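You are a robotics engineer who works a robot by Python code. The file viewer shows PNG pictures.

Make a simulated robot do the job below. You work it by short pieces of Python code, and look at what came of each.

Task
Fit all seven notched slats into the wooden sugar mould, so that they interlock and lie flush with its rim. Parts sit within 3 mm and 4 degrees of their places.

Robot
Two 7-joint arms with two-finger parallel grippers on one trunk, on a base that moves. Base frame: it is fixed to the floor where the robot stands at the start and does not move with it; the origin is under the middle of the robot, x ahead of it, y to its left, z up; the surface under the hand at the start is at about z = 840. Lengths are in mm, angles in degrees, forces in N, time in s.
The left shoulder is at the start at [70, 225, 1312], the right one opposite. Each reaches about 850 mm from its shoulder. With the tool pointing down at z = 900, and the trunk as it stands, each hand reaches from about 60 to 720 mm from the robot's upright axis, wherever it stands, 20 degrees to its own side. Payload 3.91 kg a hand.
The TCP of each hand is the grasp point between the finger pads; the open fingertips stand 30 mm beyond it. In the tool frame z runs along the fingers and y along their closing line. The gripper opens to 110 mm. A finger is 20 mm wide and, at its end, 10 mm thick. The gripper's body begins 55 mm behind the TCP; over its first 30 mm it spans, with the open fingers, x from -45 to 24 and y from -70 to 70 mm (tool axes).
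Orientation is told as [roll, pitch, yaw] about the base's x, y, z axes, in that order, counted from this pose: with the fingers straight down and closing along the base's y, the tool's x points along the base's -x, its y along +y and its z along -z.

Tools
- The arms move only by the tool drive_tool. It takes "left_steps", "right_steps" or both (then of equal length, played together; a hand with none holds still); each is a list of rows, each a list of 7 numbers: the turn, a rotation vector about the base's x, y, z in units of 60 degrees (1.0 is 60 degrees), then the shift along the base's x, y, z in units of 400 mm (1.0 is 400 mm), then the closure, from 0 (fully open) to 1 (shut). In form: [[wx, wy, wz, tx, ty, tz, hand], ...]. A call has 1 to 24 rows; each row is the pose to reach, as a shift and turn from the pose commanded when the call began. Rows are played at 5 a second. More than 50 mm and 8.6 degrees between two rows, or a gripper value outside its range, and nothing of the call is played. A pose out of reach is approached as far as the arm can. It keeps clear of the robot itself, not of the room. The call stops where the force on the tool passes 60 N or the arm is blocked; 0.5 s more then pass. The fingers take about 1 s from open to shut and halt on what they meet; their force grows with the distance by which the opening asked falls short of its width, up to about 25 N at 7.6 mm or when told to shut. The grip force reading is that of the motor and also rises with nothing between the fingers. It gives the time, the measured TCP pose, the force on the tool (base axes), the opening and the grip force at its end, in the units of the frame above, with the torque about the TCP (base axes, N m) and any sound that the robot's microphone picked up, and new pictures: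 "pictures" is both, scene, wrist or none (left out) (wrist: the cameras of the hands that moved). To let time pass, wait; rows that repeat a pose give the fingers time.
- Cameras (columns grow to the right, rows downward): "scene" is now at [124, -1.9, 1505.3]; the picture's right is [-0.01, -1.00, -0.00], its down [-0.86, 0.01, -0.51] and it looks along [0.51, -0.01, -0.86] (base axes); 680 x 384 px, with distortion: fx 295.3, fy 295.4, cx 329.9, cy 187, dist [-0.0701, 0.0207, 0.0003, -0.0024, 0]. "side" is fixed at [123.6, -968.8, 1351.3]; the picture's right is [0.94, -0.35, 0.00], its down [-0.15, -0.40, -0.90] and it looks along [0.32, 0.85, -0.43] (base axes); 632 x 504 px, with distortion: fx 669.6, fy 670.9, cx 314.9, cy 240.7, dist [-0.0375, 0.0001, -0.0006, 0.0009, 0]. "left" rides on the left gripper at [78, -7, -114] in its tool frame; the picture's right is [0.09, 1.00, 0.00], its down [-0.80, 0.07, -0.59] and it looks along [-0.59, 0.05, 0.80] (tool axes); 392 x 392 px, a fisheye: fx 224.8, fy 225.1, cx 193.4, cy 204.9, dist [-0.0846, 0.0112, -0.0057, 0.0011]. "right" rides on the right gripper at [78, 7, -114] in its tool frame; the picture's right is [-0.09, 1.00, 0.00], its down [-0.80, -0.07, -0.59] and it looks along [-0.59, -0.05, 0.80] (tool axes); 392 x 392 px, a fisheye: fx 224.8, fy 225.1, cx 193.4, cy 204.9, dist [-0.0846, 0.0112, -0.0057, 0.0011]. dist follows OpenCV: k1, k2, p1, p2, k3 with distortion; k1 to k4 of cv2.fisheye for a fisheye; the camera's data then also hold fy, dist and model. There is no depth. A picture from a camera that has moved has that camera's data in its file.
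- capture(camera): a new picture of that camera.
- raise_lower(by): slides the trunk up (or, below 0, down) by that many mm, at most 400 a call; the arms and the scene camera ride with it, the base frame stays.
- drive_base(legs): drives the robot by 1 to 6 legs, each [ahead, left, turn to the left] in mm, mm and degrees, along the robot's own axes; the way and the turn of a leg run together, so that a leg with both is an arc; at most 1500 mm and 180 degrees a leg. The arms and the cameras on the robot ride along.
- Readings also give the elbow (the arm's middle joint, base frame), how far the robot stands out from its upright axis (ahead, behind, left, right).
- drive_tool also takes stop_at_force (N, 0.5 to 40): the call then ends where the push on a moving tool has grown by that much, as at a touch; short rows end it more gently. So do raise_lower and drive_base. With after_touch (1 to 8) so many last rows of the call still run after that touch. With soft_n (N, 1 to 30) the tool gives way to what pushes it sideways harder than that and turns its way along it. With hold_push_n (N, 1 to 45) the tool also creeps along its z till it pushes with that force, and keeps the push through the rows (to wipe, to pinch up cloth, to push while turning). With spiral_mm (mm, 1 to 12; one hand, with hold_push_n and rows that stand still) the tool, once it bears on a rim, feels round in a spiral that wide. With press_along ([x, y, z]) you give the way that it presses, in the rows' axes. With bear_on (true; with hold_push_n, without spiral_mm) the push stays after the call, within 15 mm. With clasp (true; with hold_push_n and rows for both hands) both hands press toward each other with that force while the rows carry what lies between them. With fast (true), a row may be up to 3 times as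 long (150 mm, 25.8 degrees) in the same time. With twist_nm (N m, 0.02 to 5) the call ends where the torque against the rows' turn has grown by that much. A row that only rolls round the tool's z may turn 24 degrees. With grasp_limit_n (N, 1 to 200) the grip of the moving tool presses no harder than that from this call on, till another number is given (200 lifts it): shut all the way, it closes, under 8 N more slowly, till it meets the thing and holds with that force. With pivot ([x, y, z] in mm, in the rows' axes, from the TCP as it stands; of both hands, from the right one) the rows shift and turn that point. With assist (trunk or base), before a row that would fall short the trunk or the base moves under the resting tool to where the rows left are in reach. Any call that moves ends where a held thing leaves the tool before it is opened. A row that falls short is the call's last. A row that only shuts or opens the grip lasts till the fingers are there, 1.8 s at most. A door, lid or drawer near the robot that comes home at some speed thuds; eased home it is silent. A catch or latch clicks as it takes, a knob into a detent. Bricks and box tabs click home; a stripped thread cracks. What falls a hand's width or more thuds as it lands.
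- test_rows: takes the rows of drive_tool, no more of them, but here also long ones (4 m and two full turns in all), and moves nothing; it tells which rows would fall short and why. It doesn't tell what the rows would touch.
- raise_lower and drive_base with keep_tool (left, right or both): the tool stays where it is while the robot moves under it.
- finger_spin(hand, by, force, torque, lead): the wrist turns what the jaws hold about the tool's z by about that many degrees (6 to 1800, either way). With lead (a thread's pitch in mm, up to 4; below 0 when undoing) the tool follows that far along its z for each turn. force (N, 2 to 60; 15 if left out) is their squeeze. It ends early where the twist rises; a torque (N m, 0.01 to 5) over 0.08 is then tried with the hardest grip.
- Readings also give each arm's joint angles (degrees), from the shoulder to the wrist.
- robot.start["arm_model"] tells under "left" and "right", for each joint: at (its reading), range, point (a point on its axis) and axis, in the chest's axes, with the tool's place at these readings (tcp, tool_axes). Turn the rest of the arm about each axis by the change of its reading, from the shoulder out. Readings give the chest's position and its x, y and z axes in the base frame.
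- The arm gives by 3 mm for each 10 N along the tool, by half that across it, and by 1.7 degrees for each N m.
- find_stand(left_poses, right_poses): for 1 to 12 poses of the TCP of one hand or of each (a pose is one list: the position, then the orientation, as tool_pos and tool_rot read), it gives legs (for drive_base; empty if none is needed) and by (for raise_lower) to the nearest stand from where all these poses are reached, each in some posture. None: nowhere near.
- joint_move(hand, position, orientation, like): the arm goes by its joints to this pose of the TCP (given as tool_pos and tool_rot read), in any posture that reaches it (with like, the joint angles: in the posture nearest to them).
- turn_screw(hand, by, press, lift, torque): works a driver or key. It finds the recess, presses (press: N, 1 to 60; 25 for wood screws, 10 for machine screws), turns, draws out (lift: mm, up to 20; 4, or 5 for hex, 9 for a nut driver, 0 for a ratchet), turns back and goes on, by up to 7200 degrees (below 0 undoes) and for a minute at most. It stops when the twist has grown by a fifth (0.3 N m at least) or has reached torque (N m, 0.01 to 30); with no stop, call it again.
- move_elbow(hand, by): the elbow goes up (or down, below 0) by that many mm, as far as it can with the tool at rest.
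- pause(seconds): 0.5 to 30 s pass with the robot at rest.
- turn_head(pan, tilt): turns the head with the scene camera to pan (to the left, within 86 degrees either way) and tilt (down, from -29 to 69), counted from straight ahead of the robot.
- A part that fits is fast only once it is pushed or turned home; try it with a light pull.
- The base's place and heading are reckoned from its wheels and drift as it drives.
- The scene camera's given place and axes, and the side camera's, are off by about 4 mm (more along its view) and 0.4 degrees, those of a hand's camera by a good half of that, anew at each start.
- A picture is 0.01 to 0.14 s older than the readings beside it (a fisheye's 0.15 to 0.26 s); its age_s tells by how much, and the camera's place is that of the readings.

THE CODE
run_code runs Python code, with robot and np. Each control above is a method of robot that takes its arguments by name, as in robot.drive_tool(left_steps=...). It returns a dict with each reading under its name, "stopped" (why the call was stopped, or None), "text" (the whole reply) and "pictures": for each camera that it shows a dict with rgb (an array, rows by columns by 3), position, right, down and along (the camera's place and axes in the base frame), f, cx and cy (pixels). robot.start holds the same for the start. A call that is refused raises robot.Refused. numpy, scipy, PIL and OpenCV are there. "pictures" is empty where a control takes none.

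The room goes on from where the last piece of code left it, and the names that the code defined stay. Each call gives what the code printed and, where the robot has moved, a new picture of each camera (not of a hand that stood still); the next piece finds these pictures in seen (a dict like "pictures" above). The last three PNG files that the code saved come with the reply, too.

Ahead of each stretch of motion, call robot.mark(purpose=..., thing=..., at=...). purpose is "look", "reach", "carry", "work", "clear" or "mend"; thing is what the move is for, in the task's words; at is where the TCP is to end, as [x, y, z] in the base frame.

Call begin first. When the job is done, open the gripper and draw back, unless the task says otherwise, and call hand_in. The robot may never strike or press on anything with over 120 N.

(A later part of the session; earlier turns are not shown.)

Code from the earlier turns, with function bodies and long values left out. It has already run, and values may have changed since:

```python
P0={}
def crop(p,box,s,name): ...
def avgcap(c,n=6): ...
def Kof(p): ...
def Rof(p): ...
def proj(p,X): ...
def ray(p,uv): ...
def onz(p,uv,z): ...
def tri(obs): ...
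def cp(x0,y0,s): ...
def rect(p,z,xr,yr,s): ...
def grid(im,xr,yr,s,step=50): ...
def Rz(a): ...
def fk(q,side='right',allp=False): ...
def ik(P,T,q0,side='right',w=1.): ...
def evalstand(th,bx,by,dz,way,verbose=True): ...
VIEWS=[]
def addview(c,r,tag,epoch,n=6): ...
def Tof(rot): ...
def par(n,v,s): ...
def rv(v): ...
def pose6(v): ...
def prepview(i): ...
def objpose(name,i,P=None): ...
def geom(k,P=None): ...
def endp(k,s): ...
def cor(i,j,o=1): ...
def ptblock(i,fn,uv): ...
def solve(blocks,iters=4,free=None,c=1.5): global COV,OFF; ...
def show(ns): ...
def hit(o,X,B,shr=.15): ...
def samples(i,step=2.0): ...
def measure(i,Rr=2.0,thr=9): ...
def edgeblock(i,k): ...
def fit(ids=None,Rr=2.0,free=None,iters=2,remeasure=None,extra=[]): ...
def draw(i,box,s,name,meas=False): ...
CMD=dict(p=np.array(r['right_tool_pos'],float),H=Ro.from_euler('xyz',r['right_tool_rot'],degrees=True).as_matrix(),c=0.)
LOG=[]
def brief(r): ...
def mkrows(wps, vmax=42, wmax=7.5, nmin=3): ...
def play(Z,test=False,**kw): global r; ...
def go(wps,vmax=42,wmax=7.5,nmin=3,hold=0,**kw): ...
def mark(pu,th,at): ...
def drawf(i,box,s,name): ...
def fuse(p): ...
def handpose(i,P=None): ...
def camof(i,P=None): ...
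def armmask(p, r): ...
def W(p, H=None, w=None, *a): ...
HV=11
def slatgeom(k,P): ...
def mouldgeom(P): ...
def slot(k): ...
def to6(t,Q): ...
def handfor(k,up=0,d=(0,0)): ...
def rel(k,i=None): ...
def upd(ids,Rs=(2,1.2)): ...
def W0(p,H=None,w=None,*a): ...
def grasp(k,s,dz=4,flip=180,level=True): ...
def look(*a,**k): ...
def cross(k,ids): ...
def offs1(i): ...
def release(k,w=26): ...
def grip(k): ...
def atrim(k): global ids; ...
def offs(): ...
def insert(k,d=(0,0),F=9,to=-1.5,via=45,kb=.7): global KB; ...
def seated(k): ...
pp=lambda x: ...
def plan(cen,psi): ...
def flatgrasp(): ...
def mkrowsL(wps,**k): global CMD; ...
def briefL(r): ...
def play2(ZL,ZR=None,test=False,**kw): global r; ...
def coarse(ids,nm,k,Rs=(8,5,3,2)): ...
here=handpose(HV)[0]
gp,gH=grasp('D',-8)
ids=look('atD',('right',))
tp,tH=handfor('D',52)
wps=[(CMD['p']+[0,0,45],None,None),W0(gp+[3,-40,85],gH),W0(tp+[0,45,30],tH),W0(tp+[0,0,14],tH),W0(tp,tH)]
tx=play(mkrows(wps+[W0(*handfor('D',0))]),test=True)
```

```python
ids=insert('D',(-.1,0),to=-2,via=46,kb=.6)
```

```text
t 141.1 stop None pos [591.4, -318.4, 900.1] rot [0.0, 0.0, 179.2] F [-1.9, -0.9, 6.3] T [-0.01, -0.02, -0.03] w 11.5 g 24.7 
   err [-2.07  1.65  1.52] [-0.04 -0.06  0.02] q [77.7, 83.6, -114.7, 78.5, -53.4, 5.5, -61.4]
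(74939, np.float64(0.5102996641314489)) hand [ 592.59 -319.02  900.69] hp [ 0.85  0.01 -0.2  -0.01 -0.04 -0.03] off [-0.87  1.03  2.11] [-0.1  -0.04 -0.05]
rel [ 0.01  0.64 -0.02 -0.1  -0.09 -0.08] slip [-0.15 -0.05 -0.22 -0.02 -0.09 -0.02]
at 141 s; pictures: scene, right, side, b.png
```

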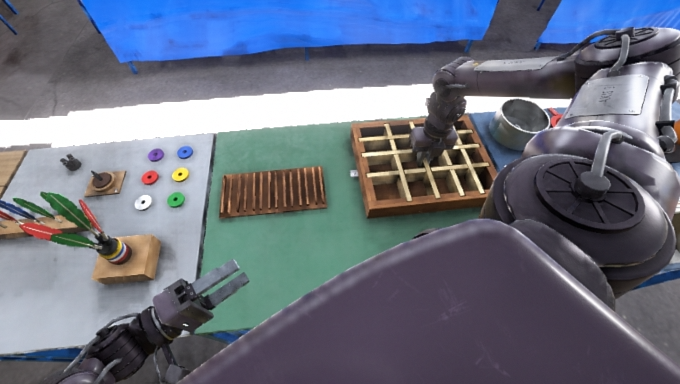

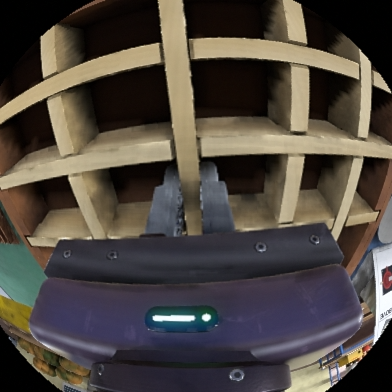

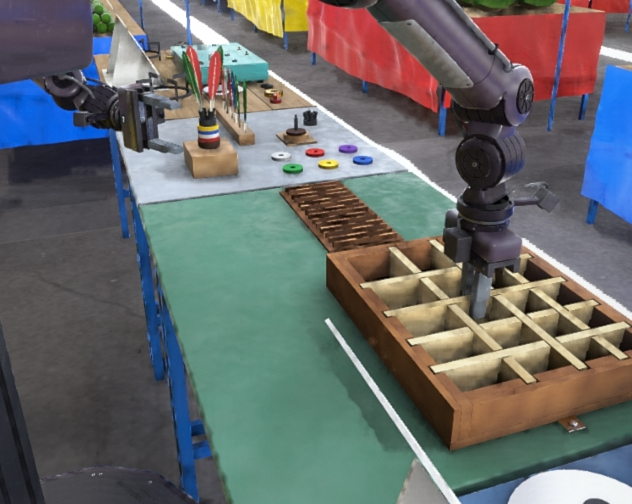

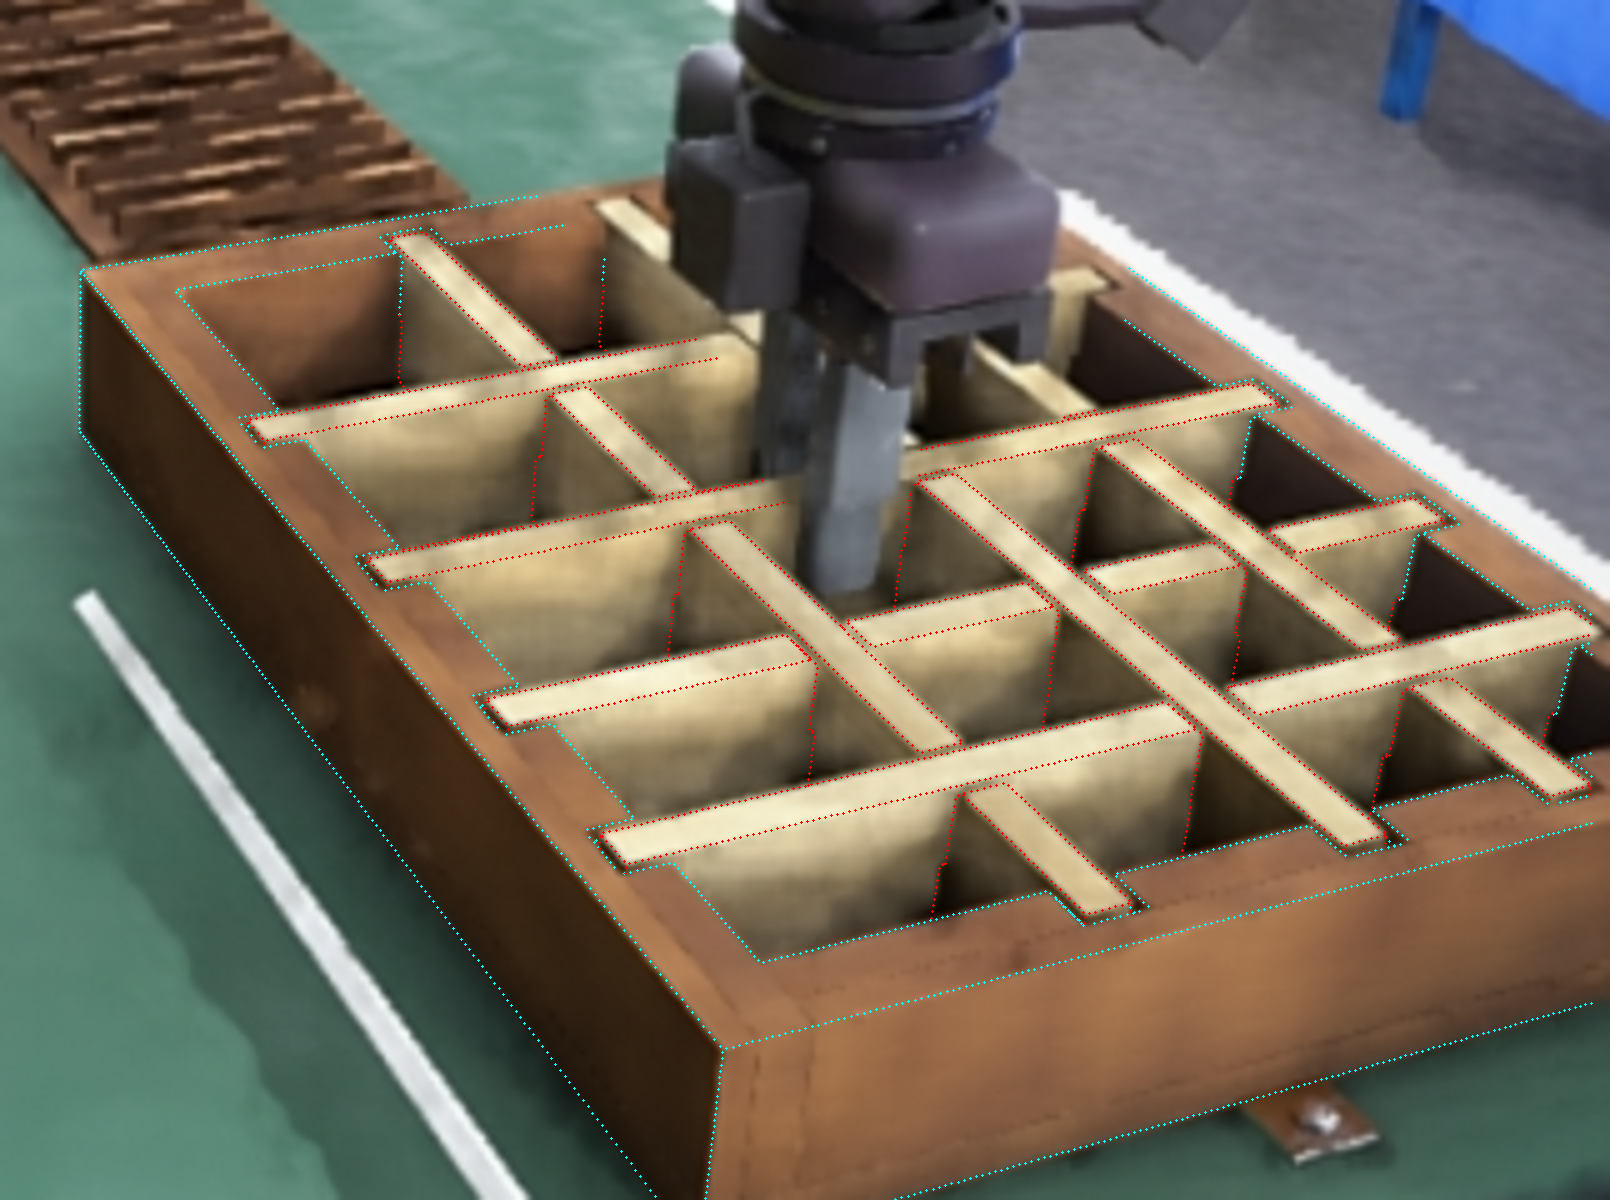

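```python
here=handpose(HV)[0]
mark('clear','short slat with three notches down',here+[-5,0,150])
release('D',30)
wps=[(CMD['p']+[0,0,50],None,30),(CMD['p']+[-5,0,150],None,100)]
tx=play(mkrows(wps,vmax=30),test=True);print(tx)
go(wps,vmax=30)
ids=look('end');upd(ids,(3,2,1.2))
for j in 'CAEGFBD': print(j,rel(j))
crop(VIEWS[ids[1]],(300,200,632,460),5,'b.png')
crop(np.concatenate([P0['side']['rgb'],VIEWS[ids[1]]['rgb']],1),(0,0,1264,504),1.4,'c.png')
print([ (x[1]['time'],x[1]['stopped']) for x in LOG if x[1]['stopped']],[l for x in LOG for l in x[1]['text'].split('\n') if 'sound' in l or 'heard' in l])
```

```text
t 142.8 stop None pos [591.0, -318.5, 899.9] rot [-0.1, -0.1, 179.3] F [0.1, 0.3, 0.0] T [-0.04, 0.0, -0.01] w 29.4 g 0.1 
   err [-2.47  1.55  1.32] [0.06 0.03 0.12] q [77.8, 83.8, -114.6, 78.8, -53.5, 5.4, -61.4]
every row is in reach
t 144.6 stop None pos [586.8, -320.3, 1049.2] rot [-0.2, 0.3, 179.1] F [-0.1, 0.5, 0.3] T [0.01, -0.04, 0.01] w 100.5 g 0.1 
   err [-1.67 -0.25  0.62] [ 0.16 -0.37 -0.08] q [89.6, 95.9, -96.6, 90.3, -82.6, 0.0, -64.2]
(78691, np.float64(0.5099003227549833)) hand [ 587.45 -319.71 1043.94] hp [-0.22  0.2  -4.88 -0.02 -0.06  0.02] off [-1.02  0.34 -4.63] [ 0.15 -0.34 -0.02]
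C [-0.34  0.34  0.05 -0.06 -0.09  0.22]
A [ 0.13  0.21  0.12  0.16 -0.09 -0.11]
E [-0.6   0.5   0.1  -0.03  0.04 -0.02]
G [-0.02  0.2   0.1   0.12 -0.1  -0.31]
F [-0.09  0.3   0.05 -0.05 -0.07  0.11]
B [ 0.72  0.25  0.1   0.03 -0.07 -0.24]
D [-0.07  0.44  0.14 -0.07 -0.06 -0.75]
[] []
at 145 s; pictures: scene, right, side, b.png, c.png
```

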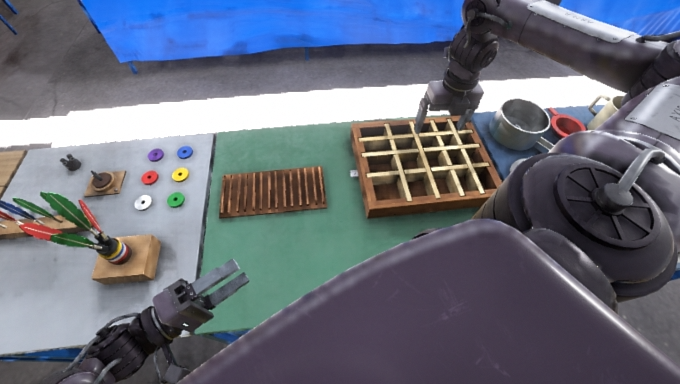

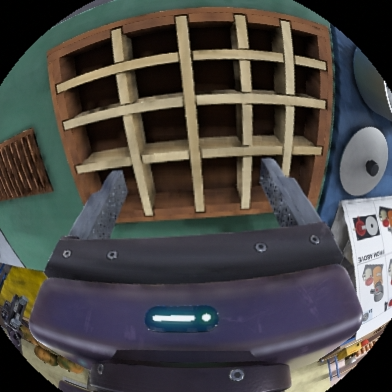

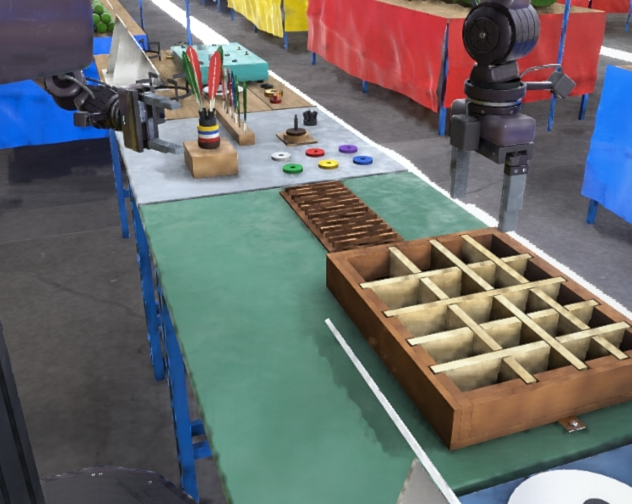

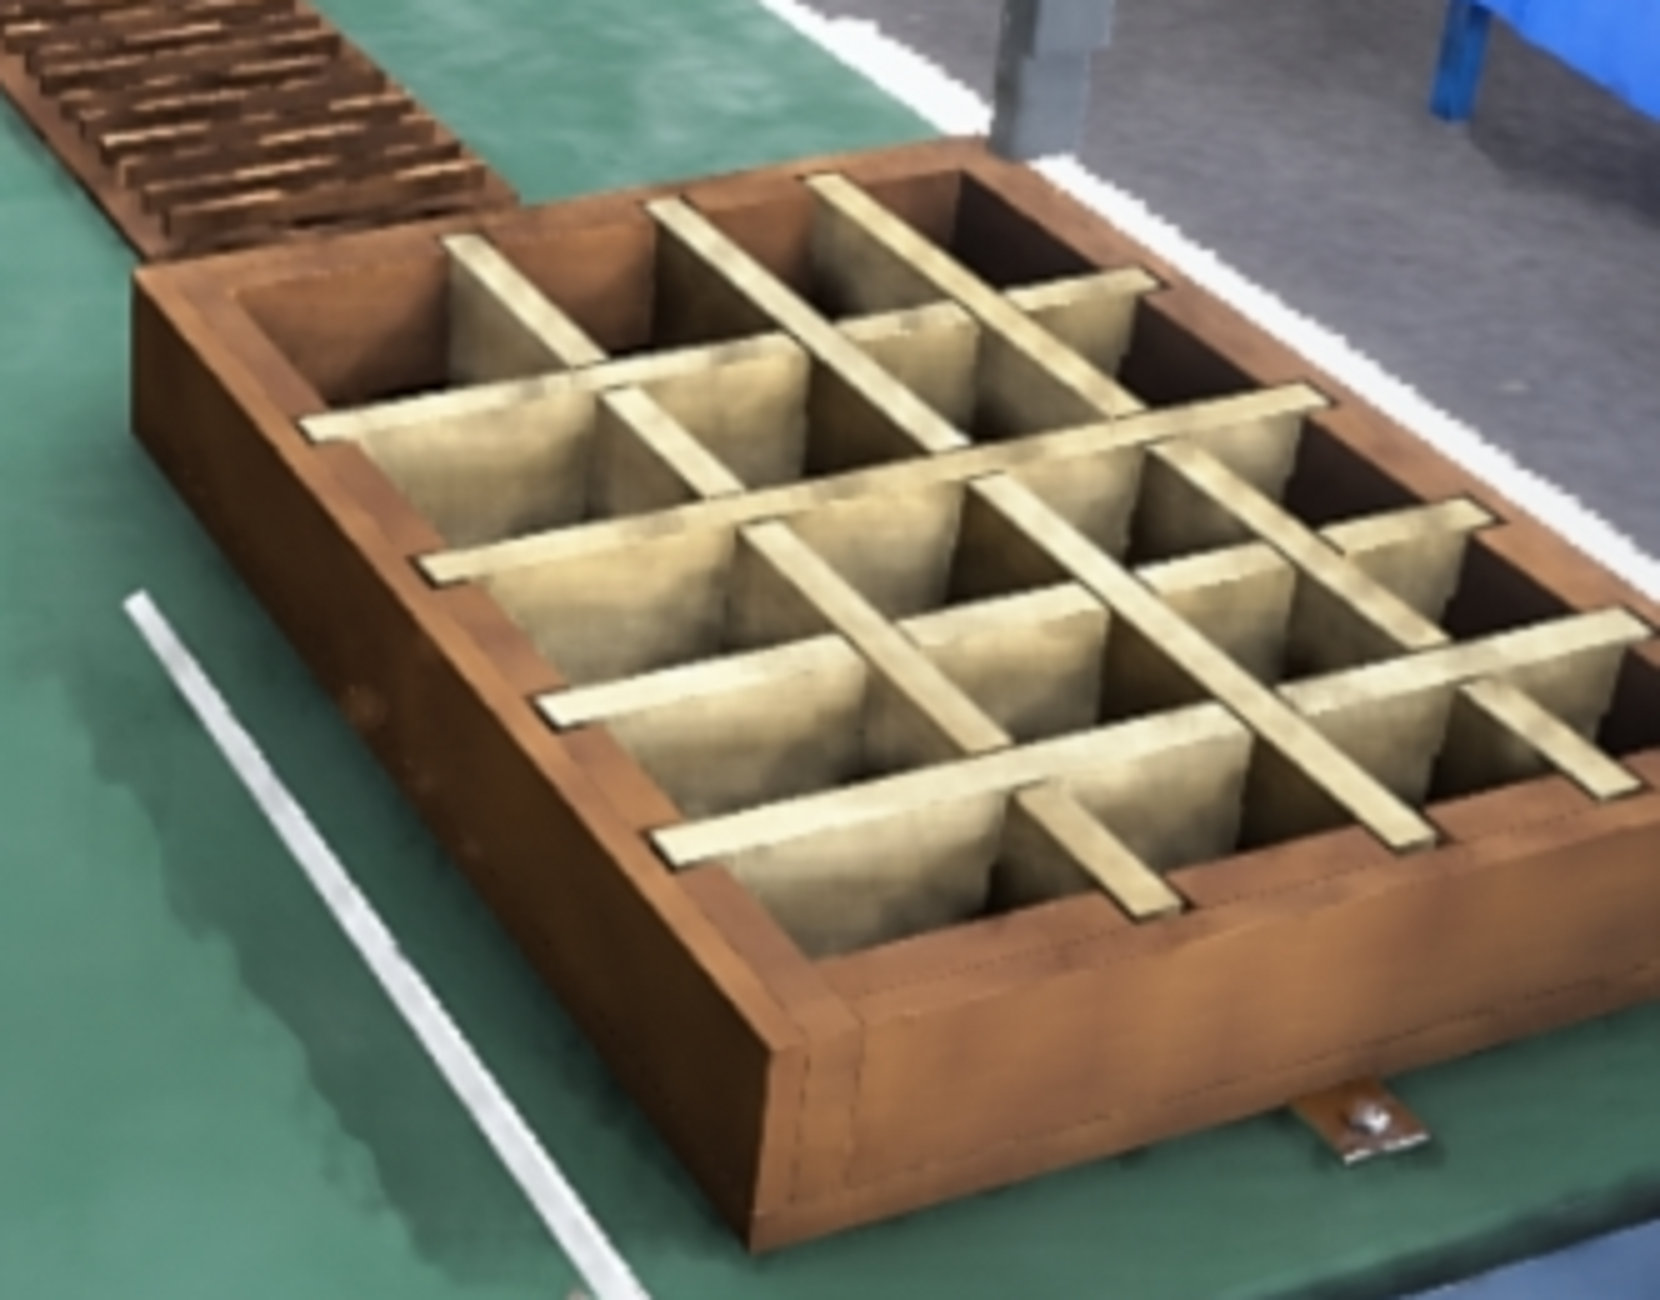

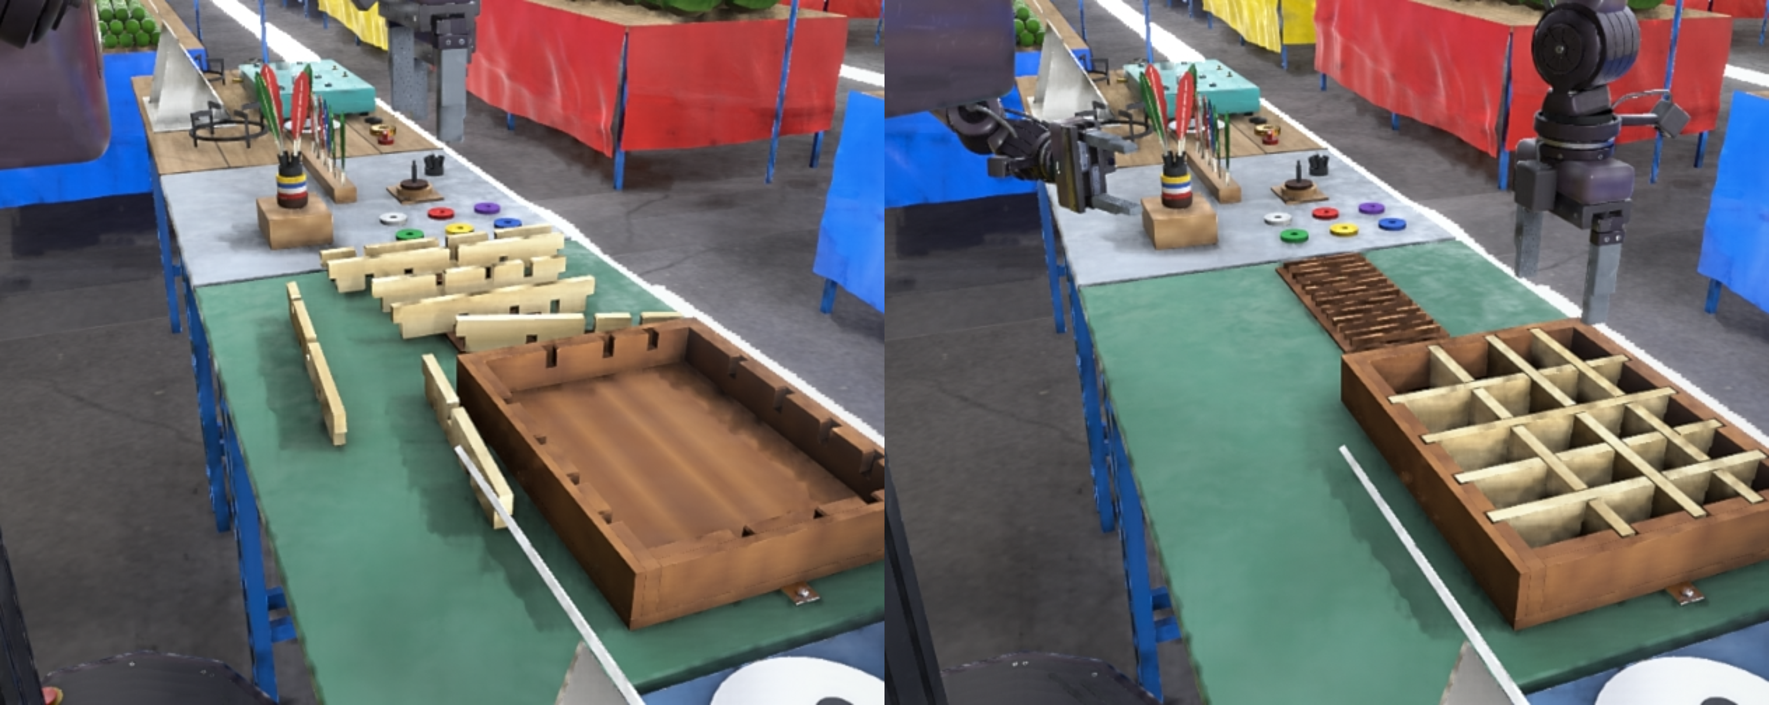

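Request:
hand_in()

```text
Handed in.
```

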